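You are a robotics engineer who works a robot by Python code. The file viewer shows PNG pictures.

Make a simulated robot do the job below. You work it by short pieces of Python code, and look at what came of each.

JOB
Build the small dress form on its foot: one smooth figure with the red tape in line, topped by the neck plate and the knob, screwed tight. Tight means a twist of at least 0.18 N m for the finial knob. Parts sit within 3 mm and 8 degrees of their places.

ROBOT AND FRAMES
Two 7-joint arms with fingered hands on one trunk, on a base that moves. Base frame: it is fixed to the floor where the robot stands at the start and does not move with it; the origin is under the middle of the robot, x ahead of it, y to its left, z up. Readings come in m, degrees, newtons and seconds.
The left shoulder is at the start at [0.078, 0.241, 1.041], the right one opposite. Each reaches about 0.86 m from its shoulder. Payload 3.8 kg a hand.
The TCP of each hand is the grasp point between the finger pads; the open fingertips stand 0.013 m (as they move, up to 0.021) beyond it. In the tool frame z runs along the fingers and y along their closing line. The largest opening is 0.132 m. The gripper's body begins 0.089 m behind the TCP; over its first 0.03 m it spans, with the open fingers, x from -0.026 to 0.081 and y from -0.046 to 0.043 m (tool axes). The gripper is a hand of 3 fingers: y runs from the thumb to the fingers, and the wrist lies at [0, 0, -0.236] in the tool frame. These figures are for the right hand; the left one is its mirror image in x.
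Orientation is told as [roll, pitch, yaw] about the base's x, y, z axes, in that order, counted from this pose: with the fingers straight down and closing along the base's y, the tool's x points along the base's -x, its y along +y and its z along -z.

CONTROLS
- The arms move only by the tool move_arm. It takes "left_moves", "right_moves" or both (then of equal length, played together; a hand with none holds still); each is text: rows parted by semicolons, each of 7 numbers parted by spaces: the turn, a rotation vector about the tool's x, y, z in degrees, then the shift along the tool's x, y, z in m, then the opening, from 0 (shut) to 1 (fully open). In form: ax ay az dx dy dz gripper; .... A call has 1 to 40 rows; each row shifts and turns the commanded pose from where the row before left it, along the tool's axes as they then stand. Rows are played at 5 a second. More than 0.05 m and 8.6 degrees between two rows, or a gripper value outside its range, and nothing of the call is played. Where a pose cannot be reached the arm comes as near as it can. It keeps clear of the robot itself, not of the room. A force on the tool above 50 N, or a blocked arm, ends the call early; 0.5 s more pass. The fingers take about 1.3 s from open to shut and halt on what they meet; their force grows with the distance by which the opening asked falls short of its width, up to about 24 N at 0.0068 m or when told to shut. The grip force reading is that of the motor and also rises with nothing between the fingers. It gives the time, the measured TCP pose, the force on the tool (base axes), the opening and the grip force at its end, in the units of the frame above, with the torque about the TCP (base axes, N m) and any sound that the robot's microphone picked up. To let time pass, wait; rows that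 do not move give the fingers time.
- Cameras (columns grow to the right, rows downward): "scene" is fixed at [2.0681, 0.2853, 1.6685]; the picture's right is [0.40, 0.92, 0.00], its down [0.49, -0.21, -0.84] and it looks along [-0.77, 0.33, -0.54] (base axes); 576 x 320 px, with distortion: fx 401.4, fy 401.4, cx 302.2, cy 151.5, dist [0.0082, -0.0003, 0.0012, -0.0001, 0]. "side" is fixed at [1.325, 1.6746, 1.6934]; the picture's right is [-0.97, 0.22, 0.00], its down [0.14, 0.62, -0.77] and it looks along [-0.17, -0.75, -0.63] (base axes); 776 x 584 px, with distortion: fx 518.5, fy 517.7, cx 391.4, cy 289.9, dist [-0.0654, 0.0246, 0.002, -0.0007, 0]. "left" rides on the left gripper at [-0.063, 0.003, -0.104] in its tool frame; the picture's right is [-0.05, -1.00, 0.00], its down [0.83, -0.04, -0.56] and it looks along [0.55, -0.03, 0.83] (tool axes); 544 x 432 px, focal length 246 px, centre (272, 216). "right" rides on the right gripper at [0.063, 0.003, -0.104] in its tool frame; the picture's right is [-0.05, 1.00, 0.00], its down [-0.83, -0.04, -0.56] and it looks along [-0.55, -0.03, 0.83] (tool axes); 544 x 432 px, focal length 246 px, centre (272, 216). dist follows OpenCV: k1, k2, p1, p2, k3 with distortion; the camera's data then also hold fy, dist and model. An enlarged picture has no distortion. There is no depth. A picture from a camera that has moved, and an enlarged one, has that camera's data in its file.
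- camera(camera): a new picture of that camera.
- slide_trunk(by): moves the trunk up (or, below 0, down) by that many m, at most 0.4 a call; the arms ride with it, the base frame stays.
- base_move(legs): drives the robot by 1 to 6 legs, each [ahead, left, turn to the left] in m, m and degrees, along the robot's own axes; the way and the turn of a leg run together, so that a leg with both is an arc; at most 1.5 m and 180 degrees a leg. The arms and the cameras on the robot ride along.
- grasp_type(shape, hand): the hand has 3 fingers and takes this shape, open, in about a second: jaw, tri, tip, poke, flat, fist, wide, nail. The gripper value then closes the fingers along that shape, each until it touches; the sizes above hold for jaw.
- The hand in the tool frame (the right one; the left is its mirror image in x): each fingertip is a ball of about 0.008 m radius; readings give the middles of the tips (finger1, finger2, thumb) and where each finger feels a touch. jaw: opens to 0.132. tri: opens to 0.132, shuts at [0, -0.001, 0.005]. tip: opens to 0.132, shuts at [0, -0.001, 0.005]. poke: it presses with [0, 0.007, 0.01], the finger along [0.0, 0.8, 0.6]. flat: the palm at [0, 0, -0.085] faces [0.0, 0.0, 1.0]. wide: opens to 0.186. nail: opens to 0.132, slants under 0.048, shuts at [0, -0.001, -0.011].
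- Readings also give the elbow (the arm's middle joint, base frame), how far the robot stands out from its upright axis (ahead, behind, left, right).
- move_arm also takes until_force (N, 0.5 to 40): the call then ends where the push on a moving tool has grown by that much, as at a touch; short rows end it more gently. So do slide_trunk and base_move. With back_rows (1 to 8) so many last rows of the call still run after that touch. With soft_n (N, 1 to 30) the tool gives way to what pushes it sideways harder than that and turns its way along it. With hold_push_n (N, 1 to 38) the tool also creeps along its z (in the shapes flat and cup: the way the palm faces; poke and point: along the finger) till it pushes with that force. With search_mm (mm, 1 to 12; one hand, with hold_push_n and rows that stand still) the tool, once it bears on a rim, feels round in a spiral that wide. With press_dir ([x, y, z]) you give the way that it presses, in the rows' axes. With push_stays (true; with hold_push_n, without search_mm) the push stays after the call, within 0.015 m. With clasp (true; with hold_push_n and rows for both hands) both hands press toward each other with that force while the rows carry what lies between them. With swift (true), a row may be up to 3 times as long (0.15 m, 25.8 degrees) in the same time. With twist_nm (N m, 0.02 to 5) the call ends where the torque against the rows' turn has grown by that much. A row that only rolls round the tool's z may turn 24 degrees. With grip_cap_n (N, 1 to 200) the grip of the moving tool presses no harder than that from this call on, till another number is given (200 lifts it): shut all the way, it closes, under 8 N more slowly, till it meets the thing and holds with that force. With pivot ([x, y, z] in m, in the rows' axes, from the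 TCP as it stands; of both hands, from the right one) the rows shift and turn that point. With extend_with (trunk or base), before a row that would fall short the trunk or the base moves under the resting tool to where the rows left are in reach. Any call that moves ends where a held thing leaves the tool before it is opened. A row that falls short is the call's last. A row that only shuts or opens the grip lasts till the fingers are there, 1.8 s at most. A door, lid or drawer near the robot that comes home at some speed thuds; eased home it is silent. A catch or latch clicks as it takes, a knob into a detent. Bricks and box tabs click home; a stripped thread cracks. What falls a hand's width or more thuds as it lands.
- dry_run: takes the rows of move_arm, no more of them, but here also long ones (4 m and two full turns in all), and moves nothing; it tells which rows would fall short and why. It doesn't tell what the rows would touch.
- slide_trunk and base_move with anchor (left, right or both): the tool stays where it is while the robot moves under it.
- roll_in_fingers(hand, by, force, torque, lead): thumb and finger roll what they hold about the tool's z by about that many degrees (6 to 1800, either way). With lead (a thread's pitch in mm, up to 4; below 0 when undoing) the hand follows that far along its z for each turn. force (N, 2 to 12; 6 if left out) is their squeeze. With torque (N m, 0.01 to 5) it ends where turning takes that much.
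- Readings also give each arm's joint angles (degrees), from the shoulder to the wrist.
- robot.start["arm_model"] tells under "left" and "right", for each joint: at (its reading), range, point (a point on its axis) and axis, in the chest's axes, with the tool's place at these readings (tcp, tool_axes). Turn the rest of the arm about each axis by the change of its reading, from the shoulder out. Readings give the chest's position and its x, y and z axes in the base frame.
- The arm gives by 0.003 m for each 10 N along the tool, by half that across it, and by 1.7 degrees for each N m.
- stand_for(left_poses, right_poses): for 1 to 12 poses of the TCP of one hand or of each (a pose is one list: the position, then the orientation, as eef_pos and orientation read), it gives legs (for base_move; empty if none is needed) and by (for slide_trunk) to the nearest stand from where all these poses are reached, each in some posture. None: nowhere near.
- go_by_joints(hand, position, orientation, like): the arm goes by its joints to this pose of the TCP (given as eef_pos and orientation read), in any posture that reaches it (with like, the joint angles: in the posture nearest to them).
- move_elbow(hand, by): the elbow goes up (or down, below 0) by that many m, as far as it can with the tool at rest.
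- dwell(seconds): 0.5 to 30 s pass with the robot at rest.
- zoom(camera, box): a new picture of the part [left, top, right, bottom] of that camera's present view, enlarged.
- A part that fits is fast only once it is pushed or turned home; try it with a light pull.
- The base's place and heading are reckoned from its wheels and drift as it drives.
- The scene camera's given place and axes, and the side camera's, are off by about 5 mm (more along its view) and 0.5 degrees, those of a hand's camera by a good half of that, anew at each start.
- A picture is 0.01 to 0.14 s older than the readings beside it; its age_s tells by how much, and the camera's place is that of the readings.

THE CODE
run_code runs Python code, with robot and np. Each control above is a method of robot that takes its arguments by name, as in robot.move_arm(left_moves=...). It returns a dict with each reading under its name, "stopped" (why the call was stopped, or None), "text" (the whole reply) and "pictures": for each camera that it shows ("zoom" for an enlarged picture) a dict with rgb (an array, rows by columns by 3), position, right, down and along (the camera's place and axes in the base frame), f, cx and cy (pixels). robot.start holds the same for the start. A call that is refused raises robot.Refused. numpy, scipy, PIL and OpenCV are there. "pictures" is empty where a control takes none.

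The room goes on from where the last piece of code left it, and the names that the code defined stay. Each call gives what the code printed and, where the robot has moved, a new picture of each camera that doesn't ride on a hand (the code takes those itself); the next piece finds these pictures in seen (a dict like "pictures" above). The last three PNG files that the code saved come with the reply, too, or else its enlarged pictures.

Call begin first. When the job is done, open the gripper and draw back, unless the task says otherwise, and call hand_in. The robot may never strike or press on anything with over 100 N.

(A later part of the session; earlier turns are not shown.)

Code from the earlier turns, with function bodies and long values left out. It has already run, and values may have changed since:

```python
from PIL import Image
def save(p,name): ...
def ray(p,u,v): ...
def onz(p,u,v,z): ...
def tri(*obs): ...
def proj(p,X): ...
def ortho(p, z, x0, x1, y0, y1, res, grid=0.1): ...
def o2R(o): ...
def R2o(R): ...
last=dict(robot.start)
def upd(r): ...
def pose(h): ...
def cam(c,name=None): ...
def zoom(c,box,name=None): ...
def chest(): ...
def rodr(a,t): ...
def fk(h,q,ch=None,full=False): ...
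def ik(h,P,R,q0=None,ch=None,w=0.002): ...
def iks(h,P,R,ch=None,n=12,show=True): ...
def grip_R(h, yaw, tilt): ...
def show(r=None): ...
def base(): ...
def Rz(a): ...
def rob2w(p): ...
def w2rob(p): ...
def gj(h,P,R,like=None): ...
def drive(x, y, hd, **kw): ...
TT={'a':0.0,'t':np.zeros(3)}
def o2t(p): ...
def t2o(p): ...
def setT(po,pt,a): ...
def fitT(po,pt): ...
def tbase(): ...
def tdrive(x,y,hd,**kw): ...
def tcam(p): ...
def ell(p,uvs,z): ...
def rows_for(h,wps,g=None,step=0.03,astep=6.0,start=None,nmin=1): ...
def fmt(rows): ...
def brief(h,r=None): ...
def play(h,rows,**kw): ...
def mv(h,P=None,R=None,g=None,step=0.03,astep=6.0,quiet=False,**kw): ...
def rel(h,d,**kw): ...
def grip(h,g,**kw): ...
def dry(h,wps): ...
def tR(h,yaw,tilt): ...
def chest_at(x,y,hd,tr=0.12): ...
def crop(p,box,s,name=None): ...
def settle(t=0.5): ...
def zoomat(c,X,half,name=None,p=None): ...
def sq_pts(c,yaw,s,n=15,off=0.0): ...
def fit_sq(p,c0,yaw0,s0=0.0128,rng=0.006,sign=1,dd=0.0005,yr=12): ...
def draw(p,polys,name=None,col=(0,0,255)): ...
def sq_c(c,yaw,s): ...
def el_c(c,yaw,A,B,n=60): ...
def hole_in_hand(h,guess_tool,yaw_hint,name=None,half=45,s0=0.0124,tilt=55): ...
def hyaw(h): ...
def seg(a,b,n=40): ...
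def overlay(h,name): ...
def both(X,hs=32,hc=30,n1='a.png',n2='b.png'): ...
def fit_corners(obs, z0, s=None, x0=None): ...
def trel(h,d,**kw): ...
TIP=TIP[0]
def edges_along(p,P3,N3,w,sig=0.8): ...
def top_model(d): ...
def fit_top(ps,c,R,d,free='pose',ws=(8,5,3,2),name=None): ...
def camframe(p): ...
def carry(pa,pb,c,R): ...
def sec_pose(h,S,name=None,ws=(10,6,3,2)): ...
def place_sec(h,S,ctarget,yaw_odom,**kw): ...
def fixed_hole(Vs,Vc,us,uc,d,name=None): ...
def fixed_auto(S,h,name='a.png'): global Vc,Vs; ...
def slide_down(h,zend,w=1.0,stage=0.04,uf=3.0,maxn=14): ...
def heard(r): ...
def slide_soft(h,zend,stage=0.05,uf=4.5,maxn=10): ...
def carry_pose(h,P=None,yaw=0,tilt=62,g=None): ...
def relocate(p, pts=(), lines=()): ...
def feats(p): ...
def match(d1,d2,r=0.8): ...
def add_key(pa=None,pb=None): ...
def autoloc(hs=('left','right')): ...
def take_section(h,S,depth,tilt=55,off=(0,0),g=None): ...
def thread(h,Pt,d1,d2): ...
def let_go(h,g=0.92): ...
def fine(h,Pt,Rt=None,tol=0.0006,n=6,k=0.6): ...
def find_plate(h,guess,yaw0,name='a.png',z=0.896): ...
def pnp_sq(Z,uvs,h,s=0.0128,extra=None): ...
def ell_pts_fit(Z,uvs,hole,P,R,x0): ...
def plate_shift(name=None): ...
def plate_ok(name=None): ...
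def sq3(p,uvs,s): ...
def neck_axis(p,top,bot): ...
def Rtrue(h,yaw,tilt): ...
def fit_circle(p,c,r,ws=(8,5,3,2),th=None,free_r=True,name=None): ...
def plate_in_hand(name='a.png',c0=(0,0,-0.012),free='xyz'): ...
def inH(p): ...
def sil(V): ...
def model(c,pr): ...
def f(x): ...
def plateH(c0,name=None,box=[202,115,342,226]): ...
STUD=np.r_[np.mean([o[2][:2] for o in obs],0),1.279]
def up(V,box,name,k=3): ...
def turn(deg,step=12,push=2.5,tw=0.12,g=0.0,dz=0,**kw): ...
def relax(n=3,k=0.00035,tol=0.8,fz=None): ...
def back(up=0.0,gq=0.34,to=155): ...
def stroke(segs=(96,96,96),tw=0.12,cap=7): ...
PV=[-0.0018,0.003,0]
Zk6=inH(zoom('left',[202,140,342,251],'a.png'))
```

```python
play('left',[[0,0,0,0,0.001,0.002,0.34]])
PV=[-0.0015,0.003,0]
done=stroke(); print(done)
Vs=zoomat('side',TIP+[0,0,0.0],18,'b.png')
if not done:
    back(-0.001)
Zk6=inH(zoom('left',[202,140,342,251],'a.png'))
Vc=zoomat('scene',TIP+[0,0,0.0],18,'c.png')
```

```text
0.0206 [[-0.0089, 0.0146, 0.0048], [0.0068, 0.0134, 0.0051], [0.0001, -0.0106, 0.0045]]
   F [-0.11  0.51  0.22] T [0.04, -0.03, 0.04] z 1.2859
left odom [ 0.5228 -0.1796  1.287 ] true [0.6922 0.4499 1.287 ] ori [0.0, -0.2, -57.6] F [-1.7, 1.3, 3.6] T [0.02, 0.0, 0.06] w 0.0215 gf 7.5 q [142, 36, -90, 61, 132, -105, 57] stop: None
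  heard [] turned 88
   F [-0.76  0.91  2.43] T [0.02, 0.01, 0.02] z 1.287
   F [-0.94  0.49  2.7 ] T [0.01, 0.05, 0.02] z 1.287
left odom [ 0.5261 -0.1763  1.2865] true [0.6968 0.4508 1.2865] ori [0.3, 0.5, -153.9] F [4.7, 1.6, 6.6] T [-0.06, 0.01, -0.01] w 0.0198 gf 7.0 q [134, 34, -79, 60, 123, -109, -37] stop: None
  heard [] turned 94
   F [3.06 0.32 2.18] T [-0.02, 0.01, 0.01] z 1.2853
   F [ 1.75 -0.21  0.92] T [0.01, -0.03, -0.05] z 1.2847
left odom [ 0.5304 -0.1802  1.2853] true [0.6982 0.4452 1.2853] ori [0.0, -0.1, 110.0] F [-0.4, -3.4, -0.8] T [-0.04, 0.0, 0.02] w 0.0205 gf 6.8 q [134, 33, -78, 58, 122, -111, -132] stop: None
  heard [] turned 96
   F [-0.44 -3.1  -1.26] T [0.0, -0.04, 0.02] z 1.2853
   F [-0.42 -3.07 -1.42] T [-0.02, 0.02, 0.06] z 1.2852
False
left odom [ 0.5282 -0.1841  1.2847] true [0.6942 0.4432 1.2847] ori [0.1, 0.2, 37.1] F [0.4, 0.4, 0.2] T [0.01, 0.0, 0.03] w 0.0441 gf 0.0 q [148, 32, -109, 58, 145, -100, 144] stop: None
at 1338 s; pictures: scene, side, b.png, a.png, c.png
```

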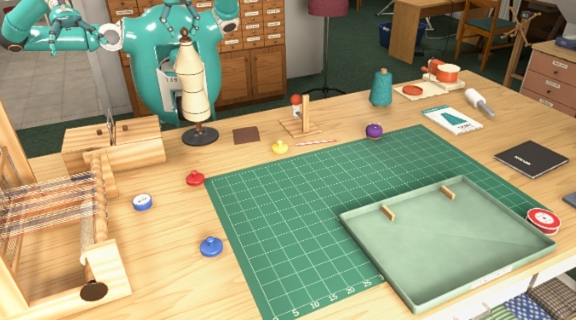

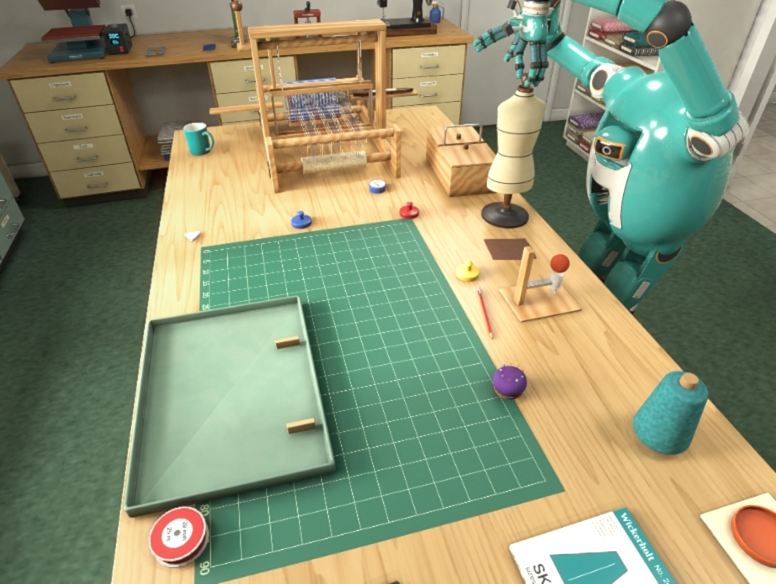

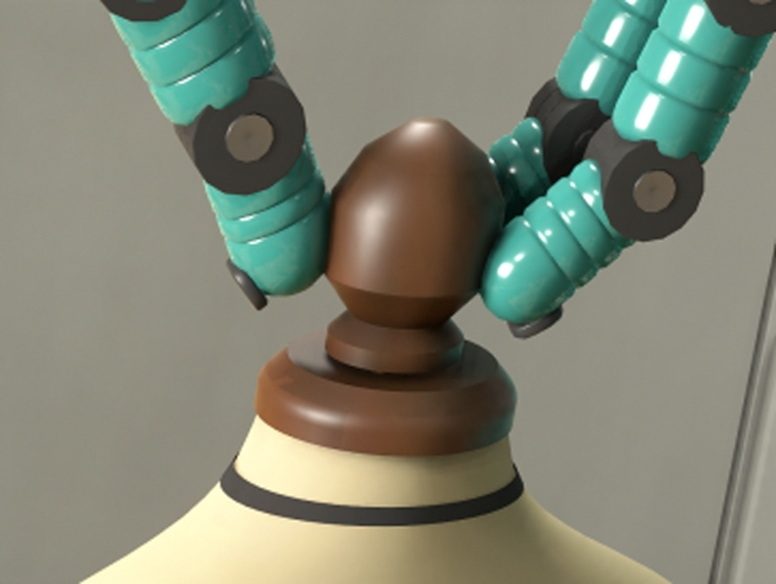

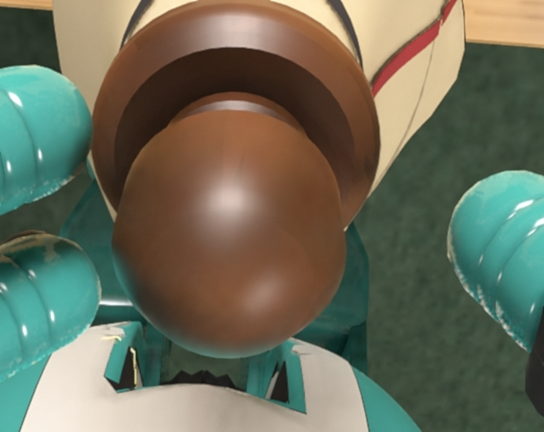

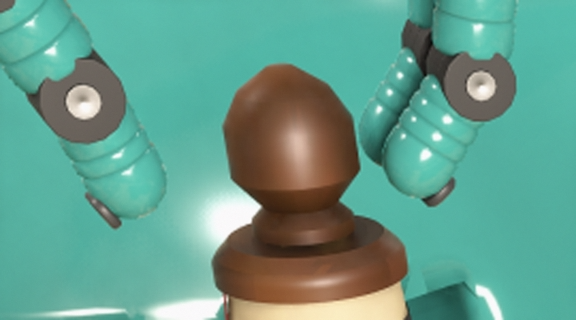

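```python
print(onz(Zk6,229,247,0.001))
play('left',[[0,0,0,0.0005,0.0027,0.0,0.34]])
done=stroke(cap=10); print(done)
Vs=zoomat('side',TIP+[0,0,0.0],18,'b.png')
if not done:
    back(0.0)
Zk6=inH(zoom('left',[202,140,342,251],'a.png'))
Vc=zoomat('scene',TIP+[0,0,0.0],18,'c.png')
```

```text
[0.0014 0.0052 0.001 ]
0.0208 [[-0.0078, 0.0139, 0.0047], [0.0077, 0.0125, 0.0056], [-0.0005, -0.0124, 0.0029]]
   F [-0.66  0.84  0.04] T [0.09, 0.0, -0.01] z 1.2842
   F [-0.72  0.67 -0.19] T [0.0, 0.02, -0.02] z 1.2842
   F [ 0.7   0.96 -0.06] T [-0.04, -0.04, -0.03] z 1.2846
left odom [ 0.5208 -0.1791  1.2839] true [0.6908 0.4514 1.2839] ori [0.2, 0.3, -58.6] F [-0.3, 2.7, -1.7] T [-0.01, 0.0, 0.04] w 0.0198 gf 10.0 q [140, 35, -90, 61, 131, -105, 56] stop: None
  heard [] turned 88
   F [ 0.21  1.77 -1.97] T [-0.01, 0.01, 0.01] z 1.2841
   F [ 1.32  1.47 -1.12] T [0.02, 0.03, 0.07] z 1.2837
left odom [ 0.5255 -0.174   1.2841] true [0.6975 0.4531 1.2841] ori [-0.2, 0.2, -154.9] F [2.5, -0.8, -2.6] T [-0.02, -0.02, 0.01] w 0.0199 gf 9.8 q [135, 34, -80, 59, 123, -110, -38] stop: None
  heard [] turned 94
   F [ 3.03 -0.85 -2.71] T [0.02, -0.01, 0.0] z 1.2841
   F [ 2.32 -1.65 -2.05] T [0.08, 0.0, 0.05] z 1.2843
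left odom [ 0.5313 -0.1812  1.285 ] true [0.6984 0.4439 1.285 ] ori [0.1, -0.1, 109.0] F [-0.8, -3.8, 1.8] T [-0.04, -0.02, 0.05] w 0.0191 gf 10.6 q [133, 32, -78, 57, 121, -111, -134] stop: None
  heard [] turned 96
   F [-0.29 -3.52  2.09] T [-0.03, 0.0, 0.01] z 1.2849
   F [-1.2  -2.05  0.11] T [0.02, -0.04, 0.03] z 1.2856
False
left odom [ 0.5267 -0.1839  1.2853] true [0.6931 0.4442 1.2853] ori [0.1, -0.1, 37.6] F [-0.5, -0.2, -0.5] T [-0.03, -0.02, 0.0] w 0.045 gf 0.0 q [148, 32, -108, 59, 145, -99, 145] stop: None
at 1363 s; pictures: scene, side, b.png, a.png, c.png
```

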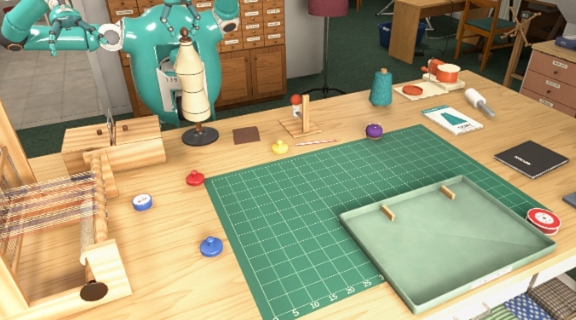

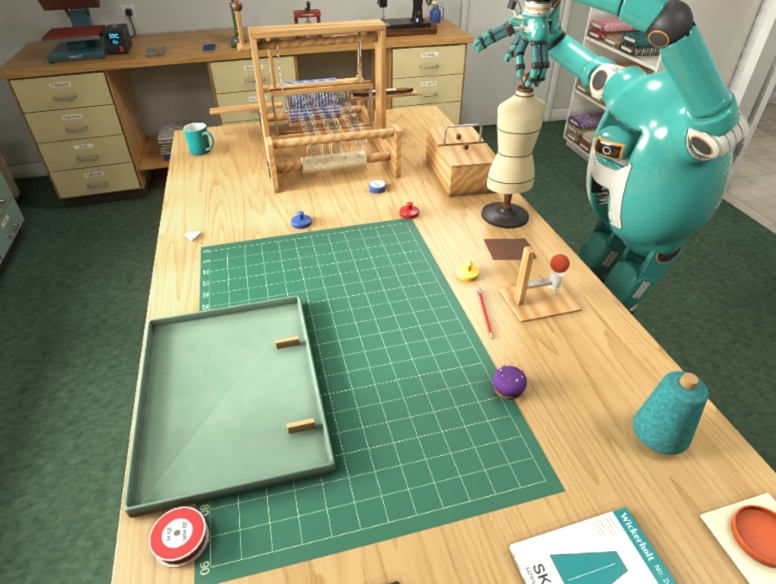

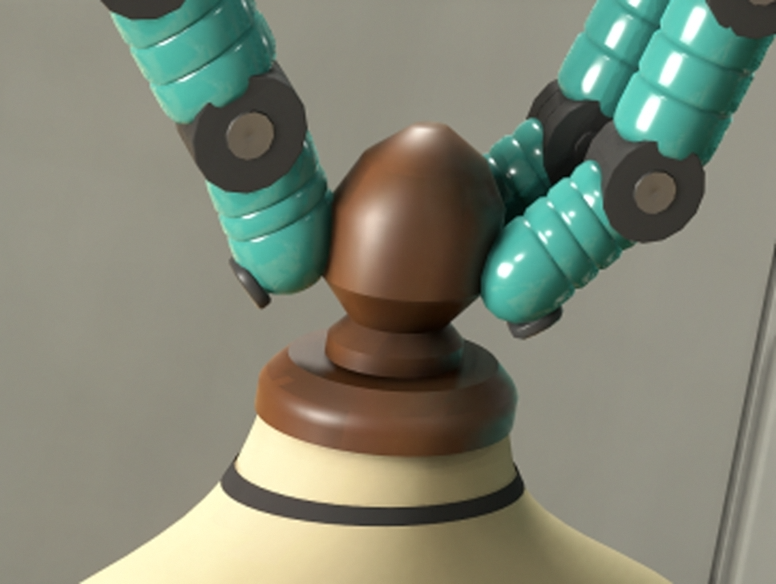

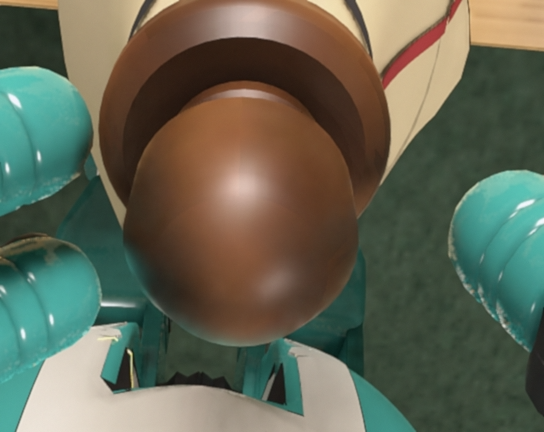

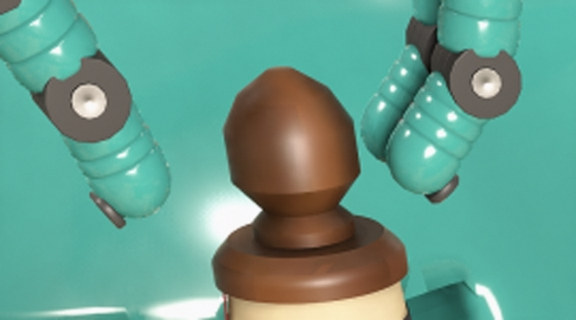

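```python
REFs=zoomat('side',[0.694,0.452,1.0],70); REFc=zoomat('scene',[0.694,0.452,1.0],70)
play('left',[[0,0,0,-0.0005,0.0012,0.0,0.34]])
play('left',[[0,0,0,0,0,0,0.26]],grip_cap_n=16); r=play('left',[[0,0,0,0,0,0,0]]*2,grip_cap_n=16); print(r['left_grip_width'],r['left_gripper_force'],r.get('left_touch'))
relax()
def tq(n=5):
    T=[settle(0.5)['left_ft_torque'] for i in range(n)]; return np.mean(T,0),np.std(T,0)
for i in range(4):
    r=turn(72,step=6,push=0,tw=0.1,dz=0.0002)
    if r['stopped']: print('TQ',tq()); break
    relax(2)
Vs=zoomat('side',TIP+[0,0,0.0],18,'b.png'); Vc=zoomat('scene',TIP+[0,0,0.0],18,'c.png')
Zk6=inH(zoom('left',[202,140,342,251],'a.png'))
```

```text
0.0204 16.0 [[-0.01, 0.0123, 0.0054], [0.009, 0.0141, 0.0045], [0.0007, -0.0112, 0.0054]]
   F [ 0.09 -0.32  0.06] T [-0.01, 0.0, 0.0] z 1.2847
left odom [ 0.5231 -0.181   1.2854] true [0.6917 0.4486 1.2854] ori [0.0, 0.0, -34.5] F [0.2, -1.2, 2.5] T [-0.06, 0.06, -0.02] w 0.0205 gf 16.4 q [142, 35, -94, 60, 134, -104, 79] stop: None
  heard [] turned 66
   F [ 0.43 -1.53  1.79] T [-0.04, 0.02, 0.0] z 1.2853
   F [ 0.45 -0.91  2.64] T [-0.03, -0.02, 0.03] z 1.2852
left odom [ 0.5253 -0.1788  1.2845] true [0.6947 0.4492 1.2845] ori [-0.3, 0.1, -106.2] F [-1.4, -1.9, 2.2] T [0.01, 0.03, 0.02] w 0.02 gf 16.2 q [136, 34, -81, 60, 124, -109, 10] stop: None
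  heard [] turned 68
   F [-1.2  -2.17  1.78] T [0.02, 0.02, 0.01] z 1.2845
   F [-0.84 -0.93  0.31] T [0.01, 0.0, 0.01] z 1.2847
left odom [ 0.5278 -0.178   1.2849] true [0.6972 0.4485 1.2849] ori [-0.3, -0.2, -178.2] F [-1.6, 1.5, 5.7] T [0.07, -0.02, 0.04] w 0.0198 gf 15.9 q [136, 34, -80, 59, 123, -110, -61] stop: None
  heard [] turned 72
   F [-2.02  1.66  1.47] T [0.03, 0.0, 0.04] z 1.2853
   F [-0.18  0.46  0.05] T [0.06, -0.03, 0.06] z 1.2854
left odom [ 0.5284 -0.1799  1.2851] true [0.6967 0.4466 1.2851] ori [0.0, -0.1, 109.7] F [-1.7, -0.1, 0.6] T [-0.04, -0.01, 0.14] w 0.0195 gf 16.0 q [134, 33, -78, 58, 122, -110, -133] stop: None
  heard [] turned 72
   F [-0.8   0.1   0.88] T [0.0, -0.03, 0.12] z 1.2851
   F [-0.8   0.53 -0.2 ] T [-0.01, -0.06, 0.1] z 1.2851
at 1385 s; pictures: scene, side, b.png, c.png, a.png
```

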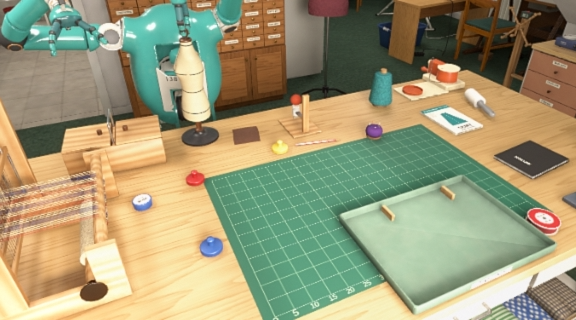

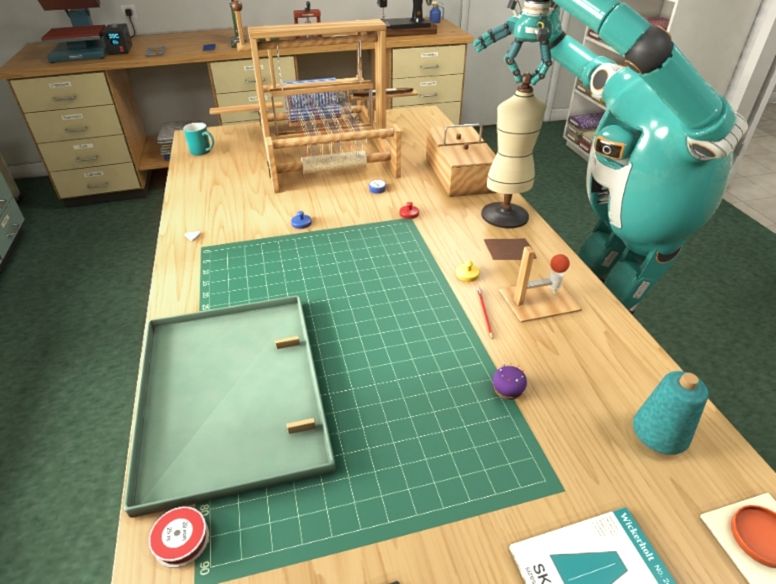

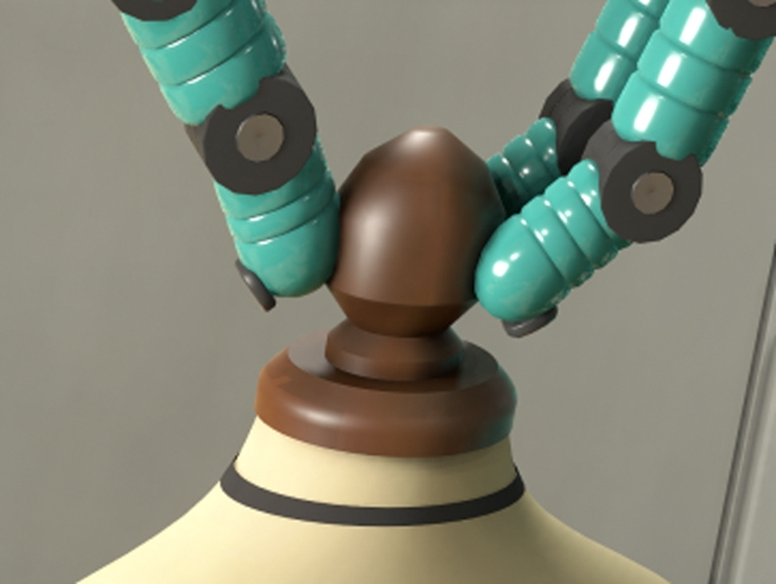

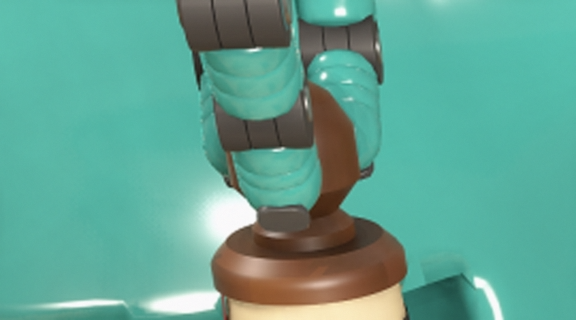

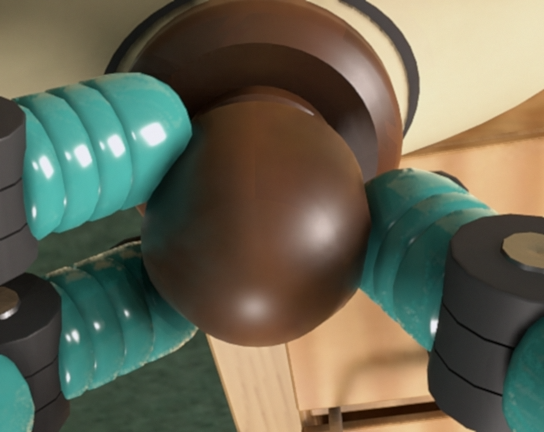

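```python
print(tq())
back(0.0,to=100)
Zk6=inH(zoom('left',[202,140,342,251],'a.png'))
Ns=zoomat('side',[0.694,0.452,1.0],70); Nc=zoomat('scene',[0.694,0.452,1.0],70)
def cmp(A,B,name):
    a=np.asarray(A['rgb']).astype(float); b=np.asarray(B['rgb']).astype(float); d=np.clip(np.abs(a-b)*4,0,255)
    Image.fromarray(np.hstack([b,d]).astype(np.uint8)).save(name)
cmp(REFs,Ns,'b.png'); cmp(REFc,Nc,'c.png')
```

```text
(array([-0.002, -0.038,  0.108]), array([0.0204, 0.0133, 0.0147]))
left odom [ 0.5231 -0.1827  1.2853] true [0.6907 0.4471 1.2853] ori [0.2, 0.2, -17.1] F [-1.1, -0.2, 0.7] T [-0.04, 0.0, 0.03] w 0.0444 gf 0.0 q [148, 33, -108, 60, 145, -99, 90] stop: None
at 1393 s; pictures: scene, side, a.png, b.png, c.png
```

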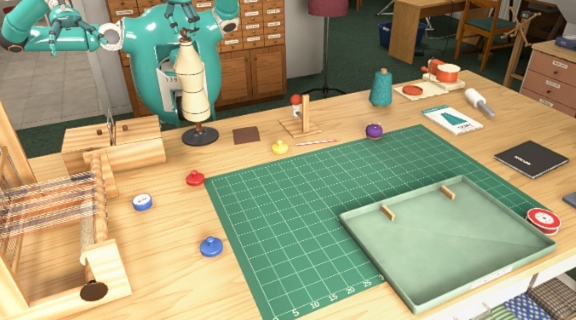

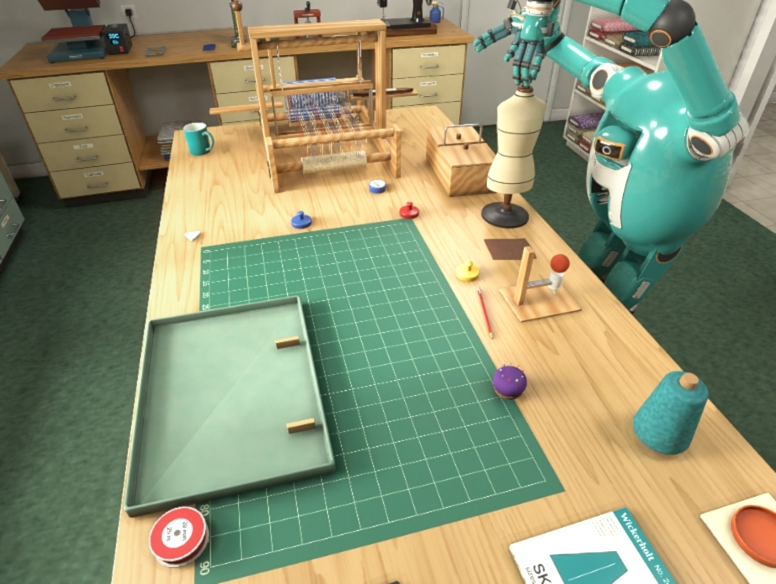

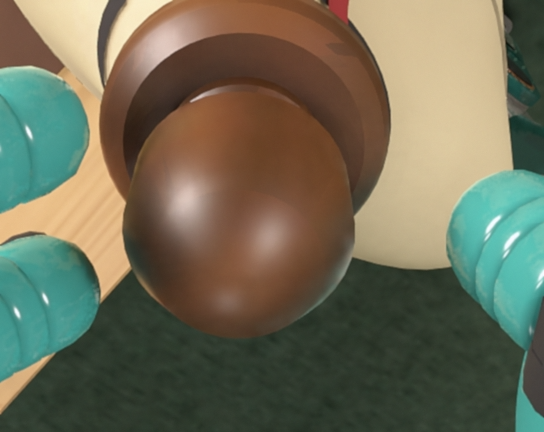

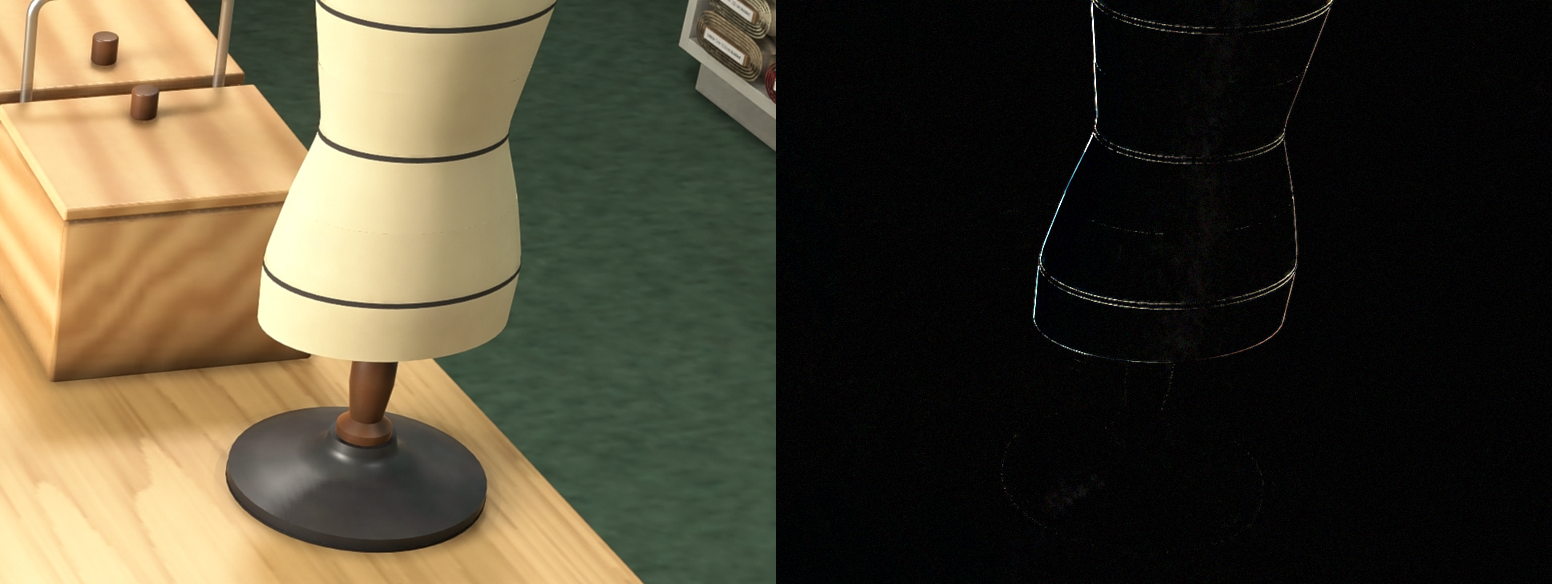

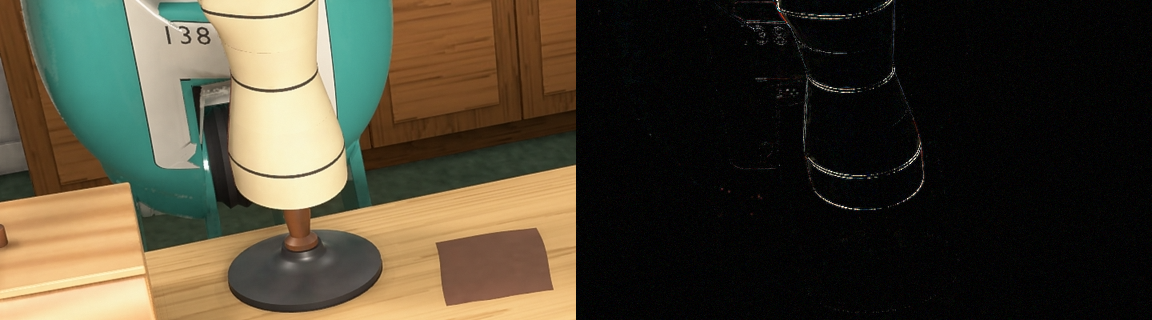

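```python
def tape_yaw(name=None):
    p=cam('left'); Z=inH(zoom('left',[172,70,392,245],name)); im=np.asarray(Z['rgb']).astype(float)
    m=(im[...,0]>1.9*im[...,1])&(im[...,2]>0.85*im[...,1])&(im[...,0]>80)
    v,u=np.nonzero(m)
    if len(u)<20: return None
    P,R=pose('left'); c=np.array([0.003,0.003,0]); zt=1.2535-P[2]
    X=np.array([onz(Z,a,b,zt) for a,b in zip(u[::3],v[::3])]); d=np.linalg.norm((X-c)[:,:2],axis=1); k=(d>0.019)&(d<0.026)
    a=np.degrees(np.arctan2(*(X[k]-c)[:,[1,0]].mean(0)))+hyaw('left')+TT['a']; return (a+180)%360-180,int(k.sum())
play('left',[[0,0,0,-0.001,0.0014,0.001,0.34]]); settle(0.8)
print('tape',tape_yaw('a.png'),'zero',tq(8))
play('left',[[0,0,0,0,0,0,0.26]],grip_cap_n=200); r=play('left',[[0,0,0,0,0,0,0]]*2,grip_cap_n=200); print(r['left_grip_width'],r['left_gripper_force'],r.get('left_touch'))
relax()
for i in range(4):
    r=turn(8,step=2,push=0,tw=0.15)
    T,s=tq(4); print('TQ',T,'F',last['left_mean force'],'tape',tape_yaw('b.png'))
    if T[2]>0.19: break
```

```text
tape (np.float64(-83.41648552830128), 113) zero (array([ 0.0063, -0.0062,  0.    ]), array([0.0357, 0.0245, 0.0166]))
0.0216 16.3 [[-0.0076, 0.0147, 0.004], [0.008, 0.014, 0.0039], [0.0002, -0.0106, 0.0024]]
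   F [-0.43 -0.47 -0.16] T [0.02, 0.0, 0.01] z 1.2834
left odom [ 0.5236 -0.1831  1.2822] true [0.6909 0.4465 1.2822] ori [0.0, 0.2, -25.0] F [-0.1, -0.3, 0.6] T [-0.03, 0.01, 0.12] w 0.021 gf 24.0 q [147, 34, -106, 60, 143, -99, 83] stop: None
  heard [] turned 7
TQ [-0.0075  0.      0.115 ] F [-0.77, -0.33, 0.13] tape (np.float64(-85.27270004918128), 113)
left odom [ 0.5248 -0.1797  1.2825] true [0.6938 0.4487 1.2825] ori [-0.1, 0.1, -32.8] F [0.3, -1.9, 0.9] T [-0.02, -0.04, 0.1] w 0.0201 gf 24.1 q [146, 34, -104, 60, 141, -100, 76] stop: None
  heard [] turned 7
TQ [-0.015   0.025   0.1425] F [-0.98, -2.29, 0.1] tape (np.float64(-88.36111148050425), 108)
left odom [ 0.5245 -0.1795  1.2825] true [0.6937 0.449  1.2825] ori [-0.2, 0.1, -40.9] F [-0.3, -1.0, -0.2] T [-0.05, 0.02, 0.13] w 0.02 gf 24.4 q [146, 34, -104, 60, 141, -100, 68] stop: None
  heard [] turned 8
TQ [-0.0275  0.01    0.13  ] F [-0.56, -1.15, 0.04] tape (np.float64(-90.04523974754505), 118)
left odom [ 0.5244 -0.1793  1.2824] true [0.6937 0.4493 1.2824] ori [0.2, -0.2, -48.5] F [-0.4, -0.6, 0.3] T [-0.02, -0.01, 0.14] w 0.02 gf 23.7 q [145, 35, -102, 61, 140, -100, 62] stop: None
  heard [] turned 7
TQ [-0.0275  0.0275  0.1325] F [-0.95, -0.46, -0.01] tape (np.float64(-92.36693726602564), 121)
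at 1414 s; pictures: scene, side, a.png, b.png
```

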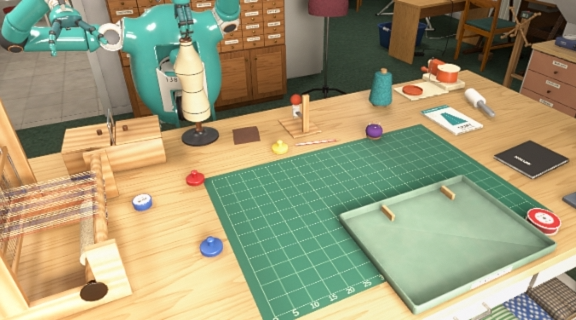

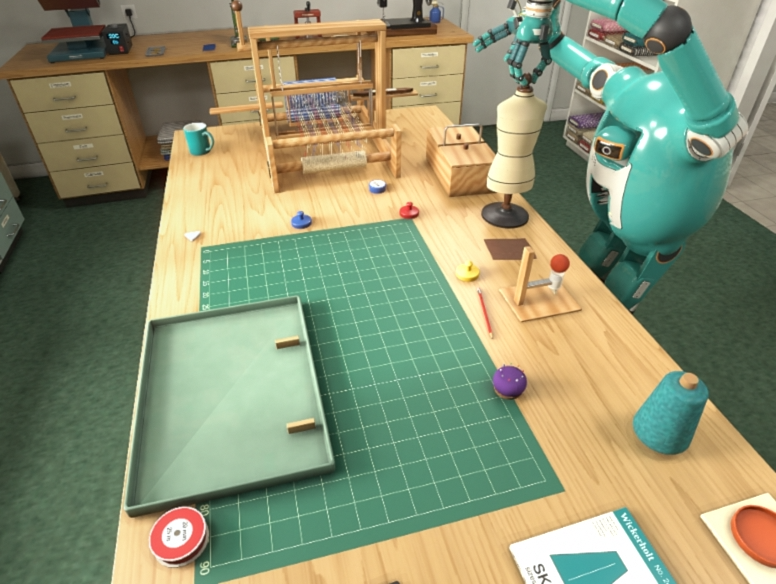

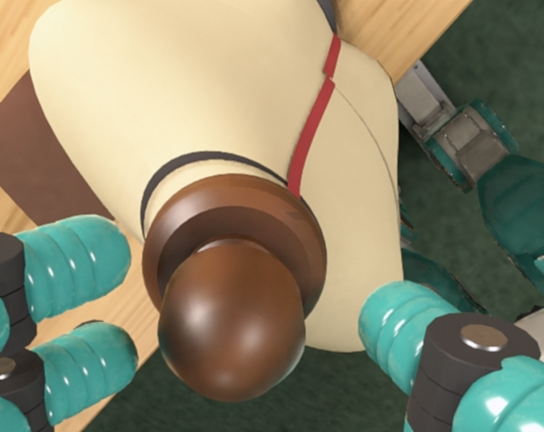

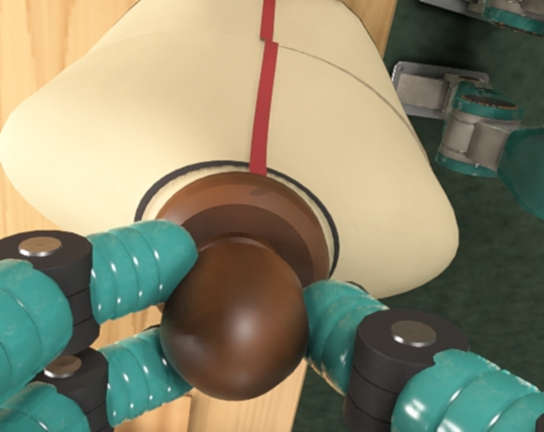

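```python
Ns2=zoomat('side',[0.694,0.452,1.0],70); Nc2=zoomat('scene',[0.694,0.452,1.0],70)
cmp(Ns,Ns2,'b.png'); cmp(Nc,Nc2,'c.png')
p=cam('right','a.png')
```

```text
at 1414 s; pictures: b.png, c.png, a.png
```

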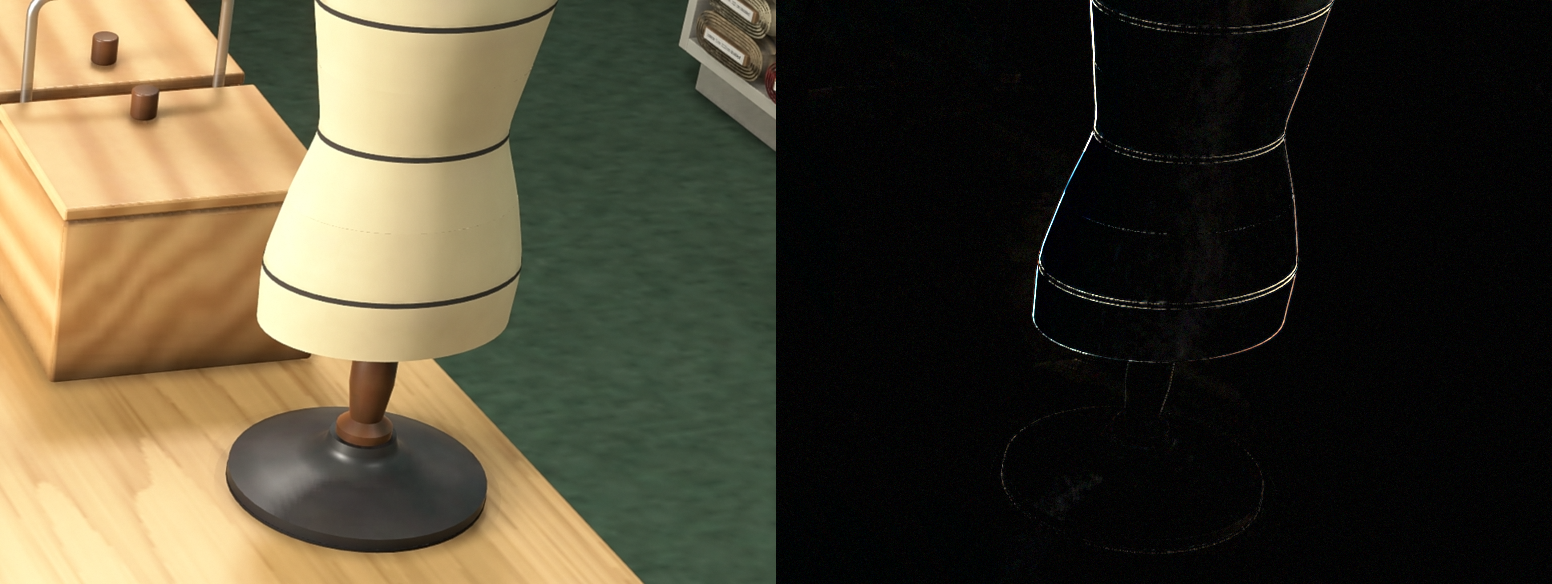

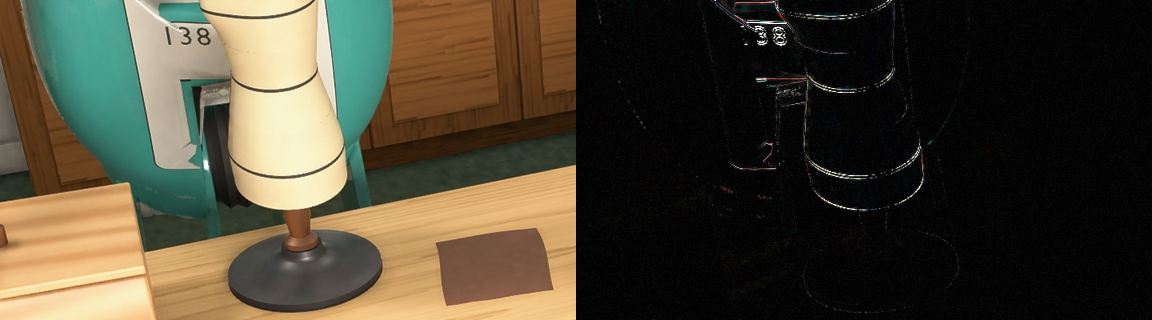

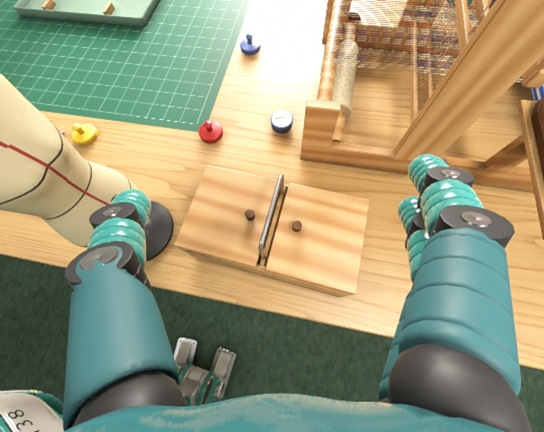

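```python
def tape_r(name=None):
    Z=zoom('right',[0,100,130,203],name); im=np.asarray(Z['rgb']).astype(float)
    m=(im[...,0]>1.9*im[...,1])&(im[...,2]>0.85*im[...,1])&(im[...,0]>80); m[:,420:]=False
    v,u=np.nonzero(m); k=(u>100)&(u<200); return Z,float(v[k].mean()),int(k.sum())
Zt0,v0,n0=tape_r('a.png'); print(v0,n0)
r=turn(36,step=4,push=0,tw=0.14)
T,s=tq(2); print('TQ',T,'F',last['left_mean force'])
Zt1,v1,n1=tape_r('b.png'); print(v1,n1,'px per mm',Zt1['f']/400)
```

```text
249.29948491537897 1359
left odom [ 0.5232 -0.178   1.283 ] true [0.6934 0.451  1.283 ] ori [-0.4, 0.2, -84.7] F [0.0, -0.5, -0.5] T [-0.02, 0.03, 0.24] w 0.02 gf 24.2 q [142, 35, -94, 60, 134, -104, 28] stop: None
  heard [] turned 33
TQ [0.02 0.06 0.2 ] F [-0.3, -1.58, 0.02]
251.72947214076245 1364 px per mm 2.5789999999999997
at 1417 s; pictures: scene, side, a.png, b.png
```

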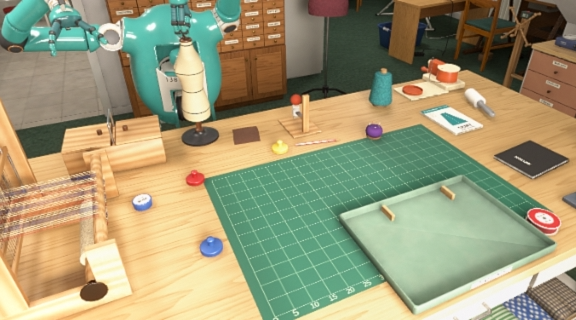

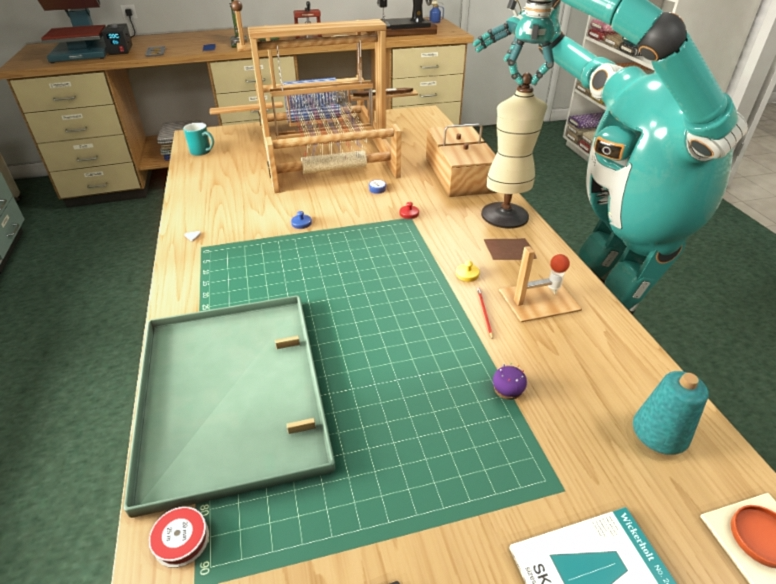

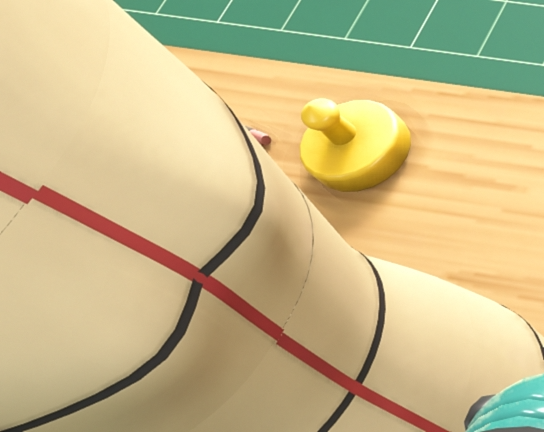

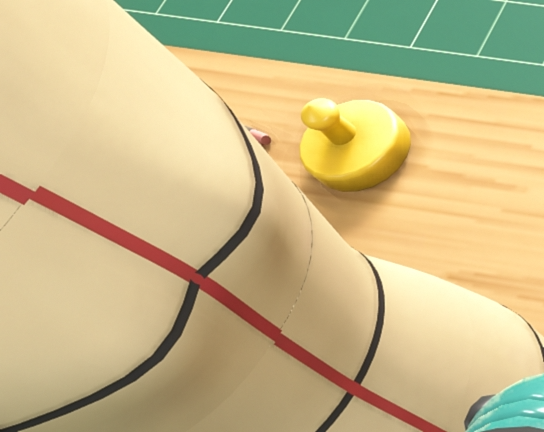

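```python
r=turn(24,step=4,push=0,tw=0.12)
T,s=tq(5); print('TQ',T,s,'F',last['left_mean force'])
Zt1,v1,n1=tape_r('b.png'); print(v1,n1)
```

```text
left odom [ 0.5232 -0.1777  1.2822] true [0.6936 0.4513 1.2822] ori [-0.3, 0.0, -108.4] F [1.8, 1.9, 0.9] T [0.02, 0.06, 0.22] w 0.0199 gf 24.1 q [141, 35, -92, 60, 132, -105, 5] stop: None
  heard [] turned 23
TQ [0.03  0.054 0.158] [0.011  0.0265 0.0271] F [2.07, 1.74, 0.21]
259.9477503628447 1378
at 1422 s; pictures: scene, side, b.png
```

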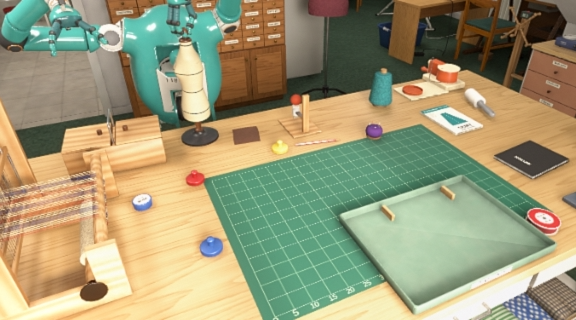

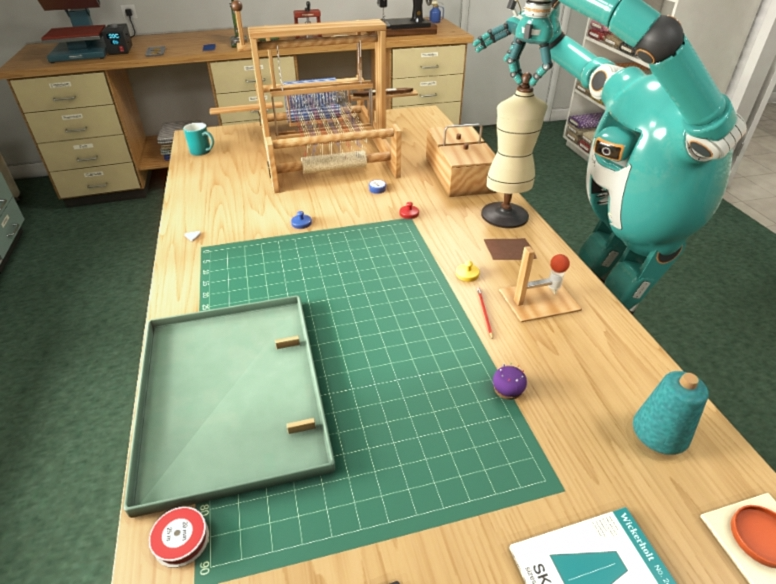

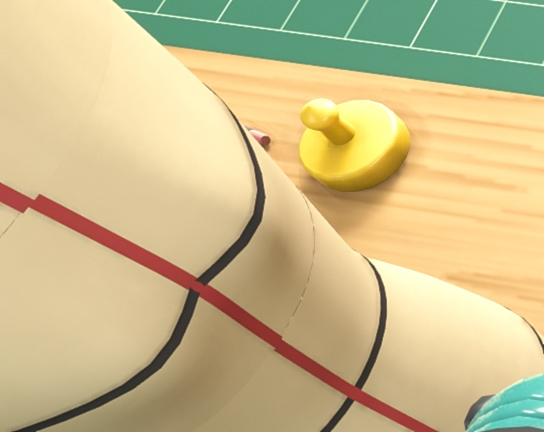

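```python
play('left',[[0,0,0,0,0,0,0.25],[0,0,0,0,0,0,0.36]]); settle(0.5)
setT(np.r_[STUD[:2],0]*0+np.array([0.5262,-0.1805,0]),TIP,TT['a'])
Ns3=zoomat('side',[0.68,0.40,0.93],60,'a.png'); Nc3=zoomat('scene',[0.68,0.40,0.93],60,'b.png')
def Rr(yaw,tilt): return tR('right',yaw,tilt)
for yaw in (40,55,70):
    for tilt in (45,55,65):
        d=Rz(yaw)@[1,0,0]; Pt=np.array([0.6946,0.4515,0.905])-d*0.058
        q,e,m=ik('right',t2o(Pt),Rr(yaw,tilt),np.array(last['right_joint angles']))
        o=fk('right',q,None,True)
        print(yaw,tilt,np.round(q),round(e,4),round(m),'elbow',o2t(o[2][3]),'wrist',o2t(o[2][6]))
print(last['right_joint angles'],last['right_elbow'])
```

```text
40 45 [ 30.  31. -34. 136.  27. -84. 114.] 0.0 8 elbow [0.4122 0.0759 0.9172] wrist [0.552  0.3318 1.0332]
40 55 [ 16.  22. -27. 137.  20. -74.  99.] 0.0 7 elbow [0.3329 0.1069 0.875 ] wrist [0.5364 0.3188 1.009 ]
40 65 [  6.  20. -25. 136.  20. -58.  90.] 0.0 8 elbow [0.2764 0.1155 0.8652] wrist [0.5243 0.3086 0.9816]
55 45 [ 36.  45. -35. 130.  48. -68. 102.] 0.0 14 elbow [0.4347 0.0166 0.9743] wrist [0.5878 0.299  1.0332]
55 55 [ 23.  38. -26. 131.  46. -62.  89.] 0.0 13 elbow [0.3735 0.0339 0.9248] wrist [0.5761 0.2824 1.009 ]
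55 65 [ 14.  33. -21. 129.  49. -51.  77.] 0.0 15 elbow [0.3236 0.0488 0.9001] wrist [0.5671 0.2694 0.9816]
70 45 [ 47.  56. -45. 121.  72. -53.  83.] 0.0 23 elbow [ 0.4635 -0.0146  1.0427] wrist [0.6309 0.2765 1.0332]
70 55 [ 34.  52. -34. 120.  74. -49.  71.] 0.0 24 elbow [ 0.4201 -0.0126  0.9948] wrist [0.6239 0.2575 1.009 ]
70 65 [ 27.  50. -31. 118.  83. -40.  57.] 0.0 26 elbow [ 0.3893 -0.0126  0.9739] wrist [0.6185 0.2426 0.9816]
[24.3, 94.4, 35.6, 127.4, 94.9, -79.9, 124.9] [0.5241, -0.8502, 1.2236]
at 1424 s; pictures: scene, side, a.png, b.png
```

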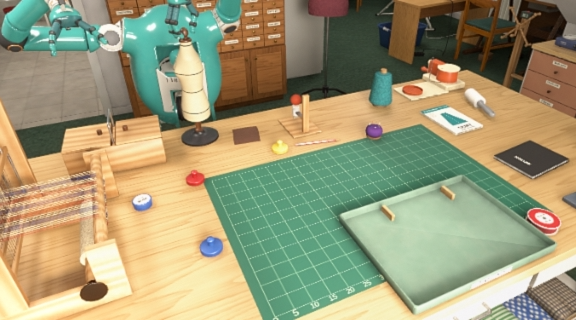

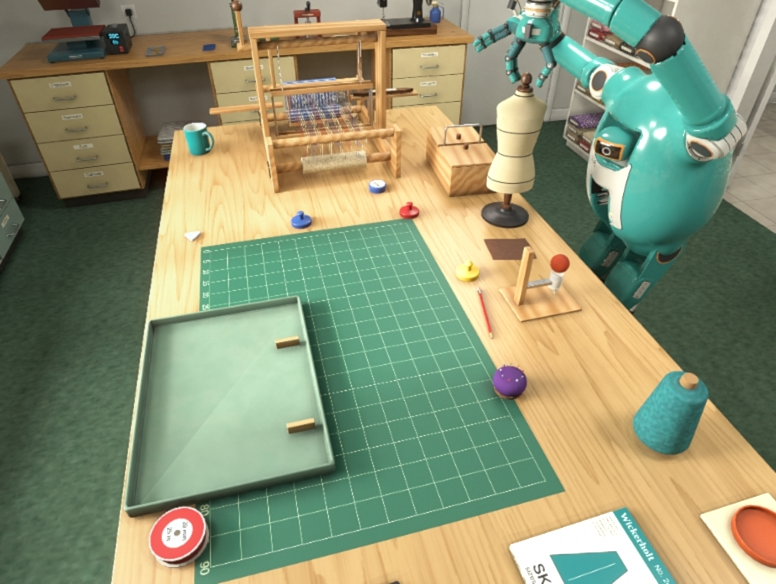

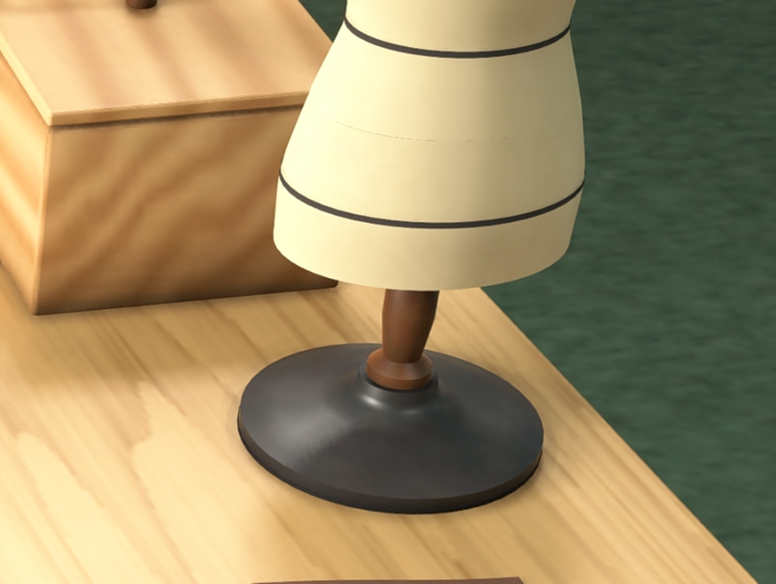

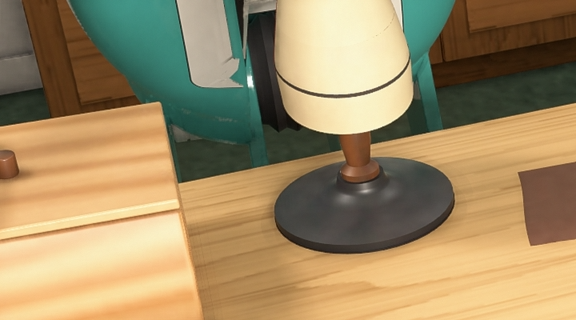

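```python
print('box',onz(Ns3,33,314,0.885),onz(Ns3,337,287,0.885),tri((Ns3,50,122),(Nc3,178,205)))
print('box top near corner',[onz(Nc3,162,102,z) for z in (0.97,0.98,0.99)])
L,Rr_=onz(Ns3,237,418,0.892),onz(Ns3,544,436,0.892); print('foot',(L+Rr_)/2,np.linalg.norm(L-Rr_)/2)
print('table edge',onz(Ns3,480,287,0.885),onz(Ns3,776,580,0.885))
print('hip bottom',tri((Ns3,421,238),(Nc3,347,103)))
print('collar',tri((Ns3,399,378),(Nc3,360,176)))
print(last['chest position'],o2t(last['chest position']),tbase())
```

```text
box [0.8207 0.3015 0.885 ] [0.6629 0.3097 0.885 ] (array([0.8234, 0.3103, 0.9919]), [0.0008, 0.0008])
box top near corner [array([0.6152, 0.3194, 0.97  ]), array([0.636 , 0.3189, 0.98  ]), array([0.6568, 0.3184, 0.99  ])]
foot [0.6954 0.4531 0.892 ] 0.07091287615816495
table edge [0.5927 0.3259 0.885 ] [0.5745 0.6021 0.885 ]
hip bottom (array([0.694 , 0.4487, 0.9838]), [0.0036, 0.0036])
collar (array([0.6938, 0.4506, 0.9158]), [0.0008, 0.0008])
[0.1502, -0.4274, 1.1777] [0.2436 0.4543 1.1777] (array([0.2539, 0.4566]), np.float64(-0.3618976607139359))
at 1424 s; pictures: none, as the robot has not moved
```

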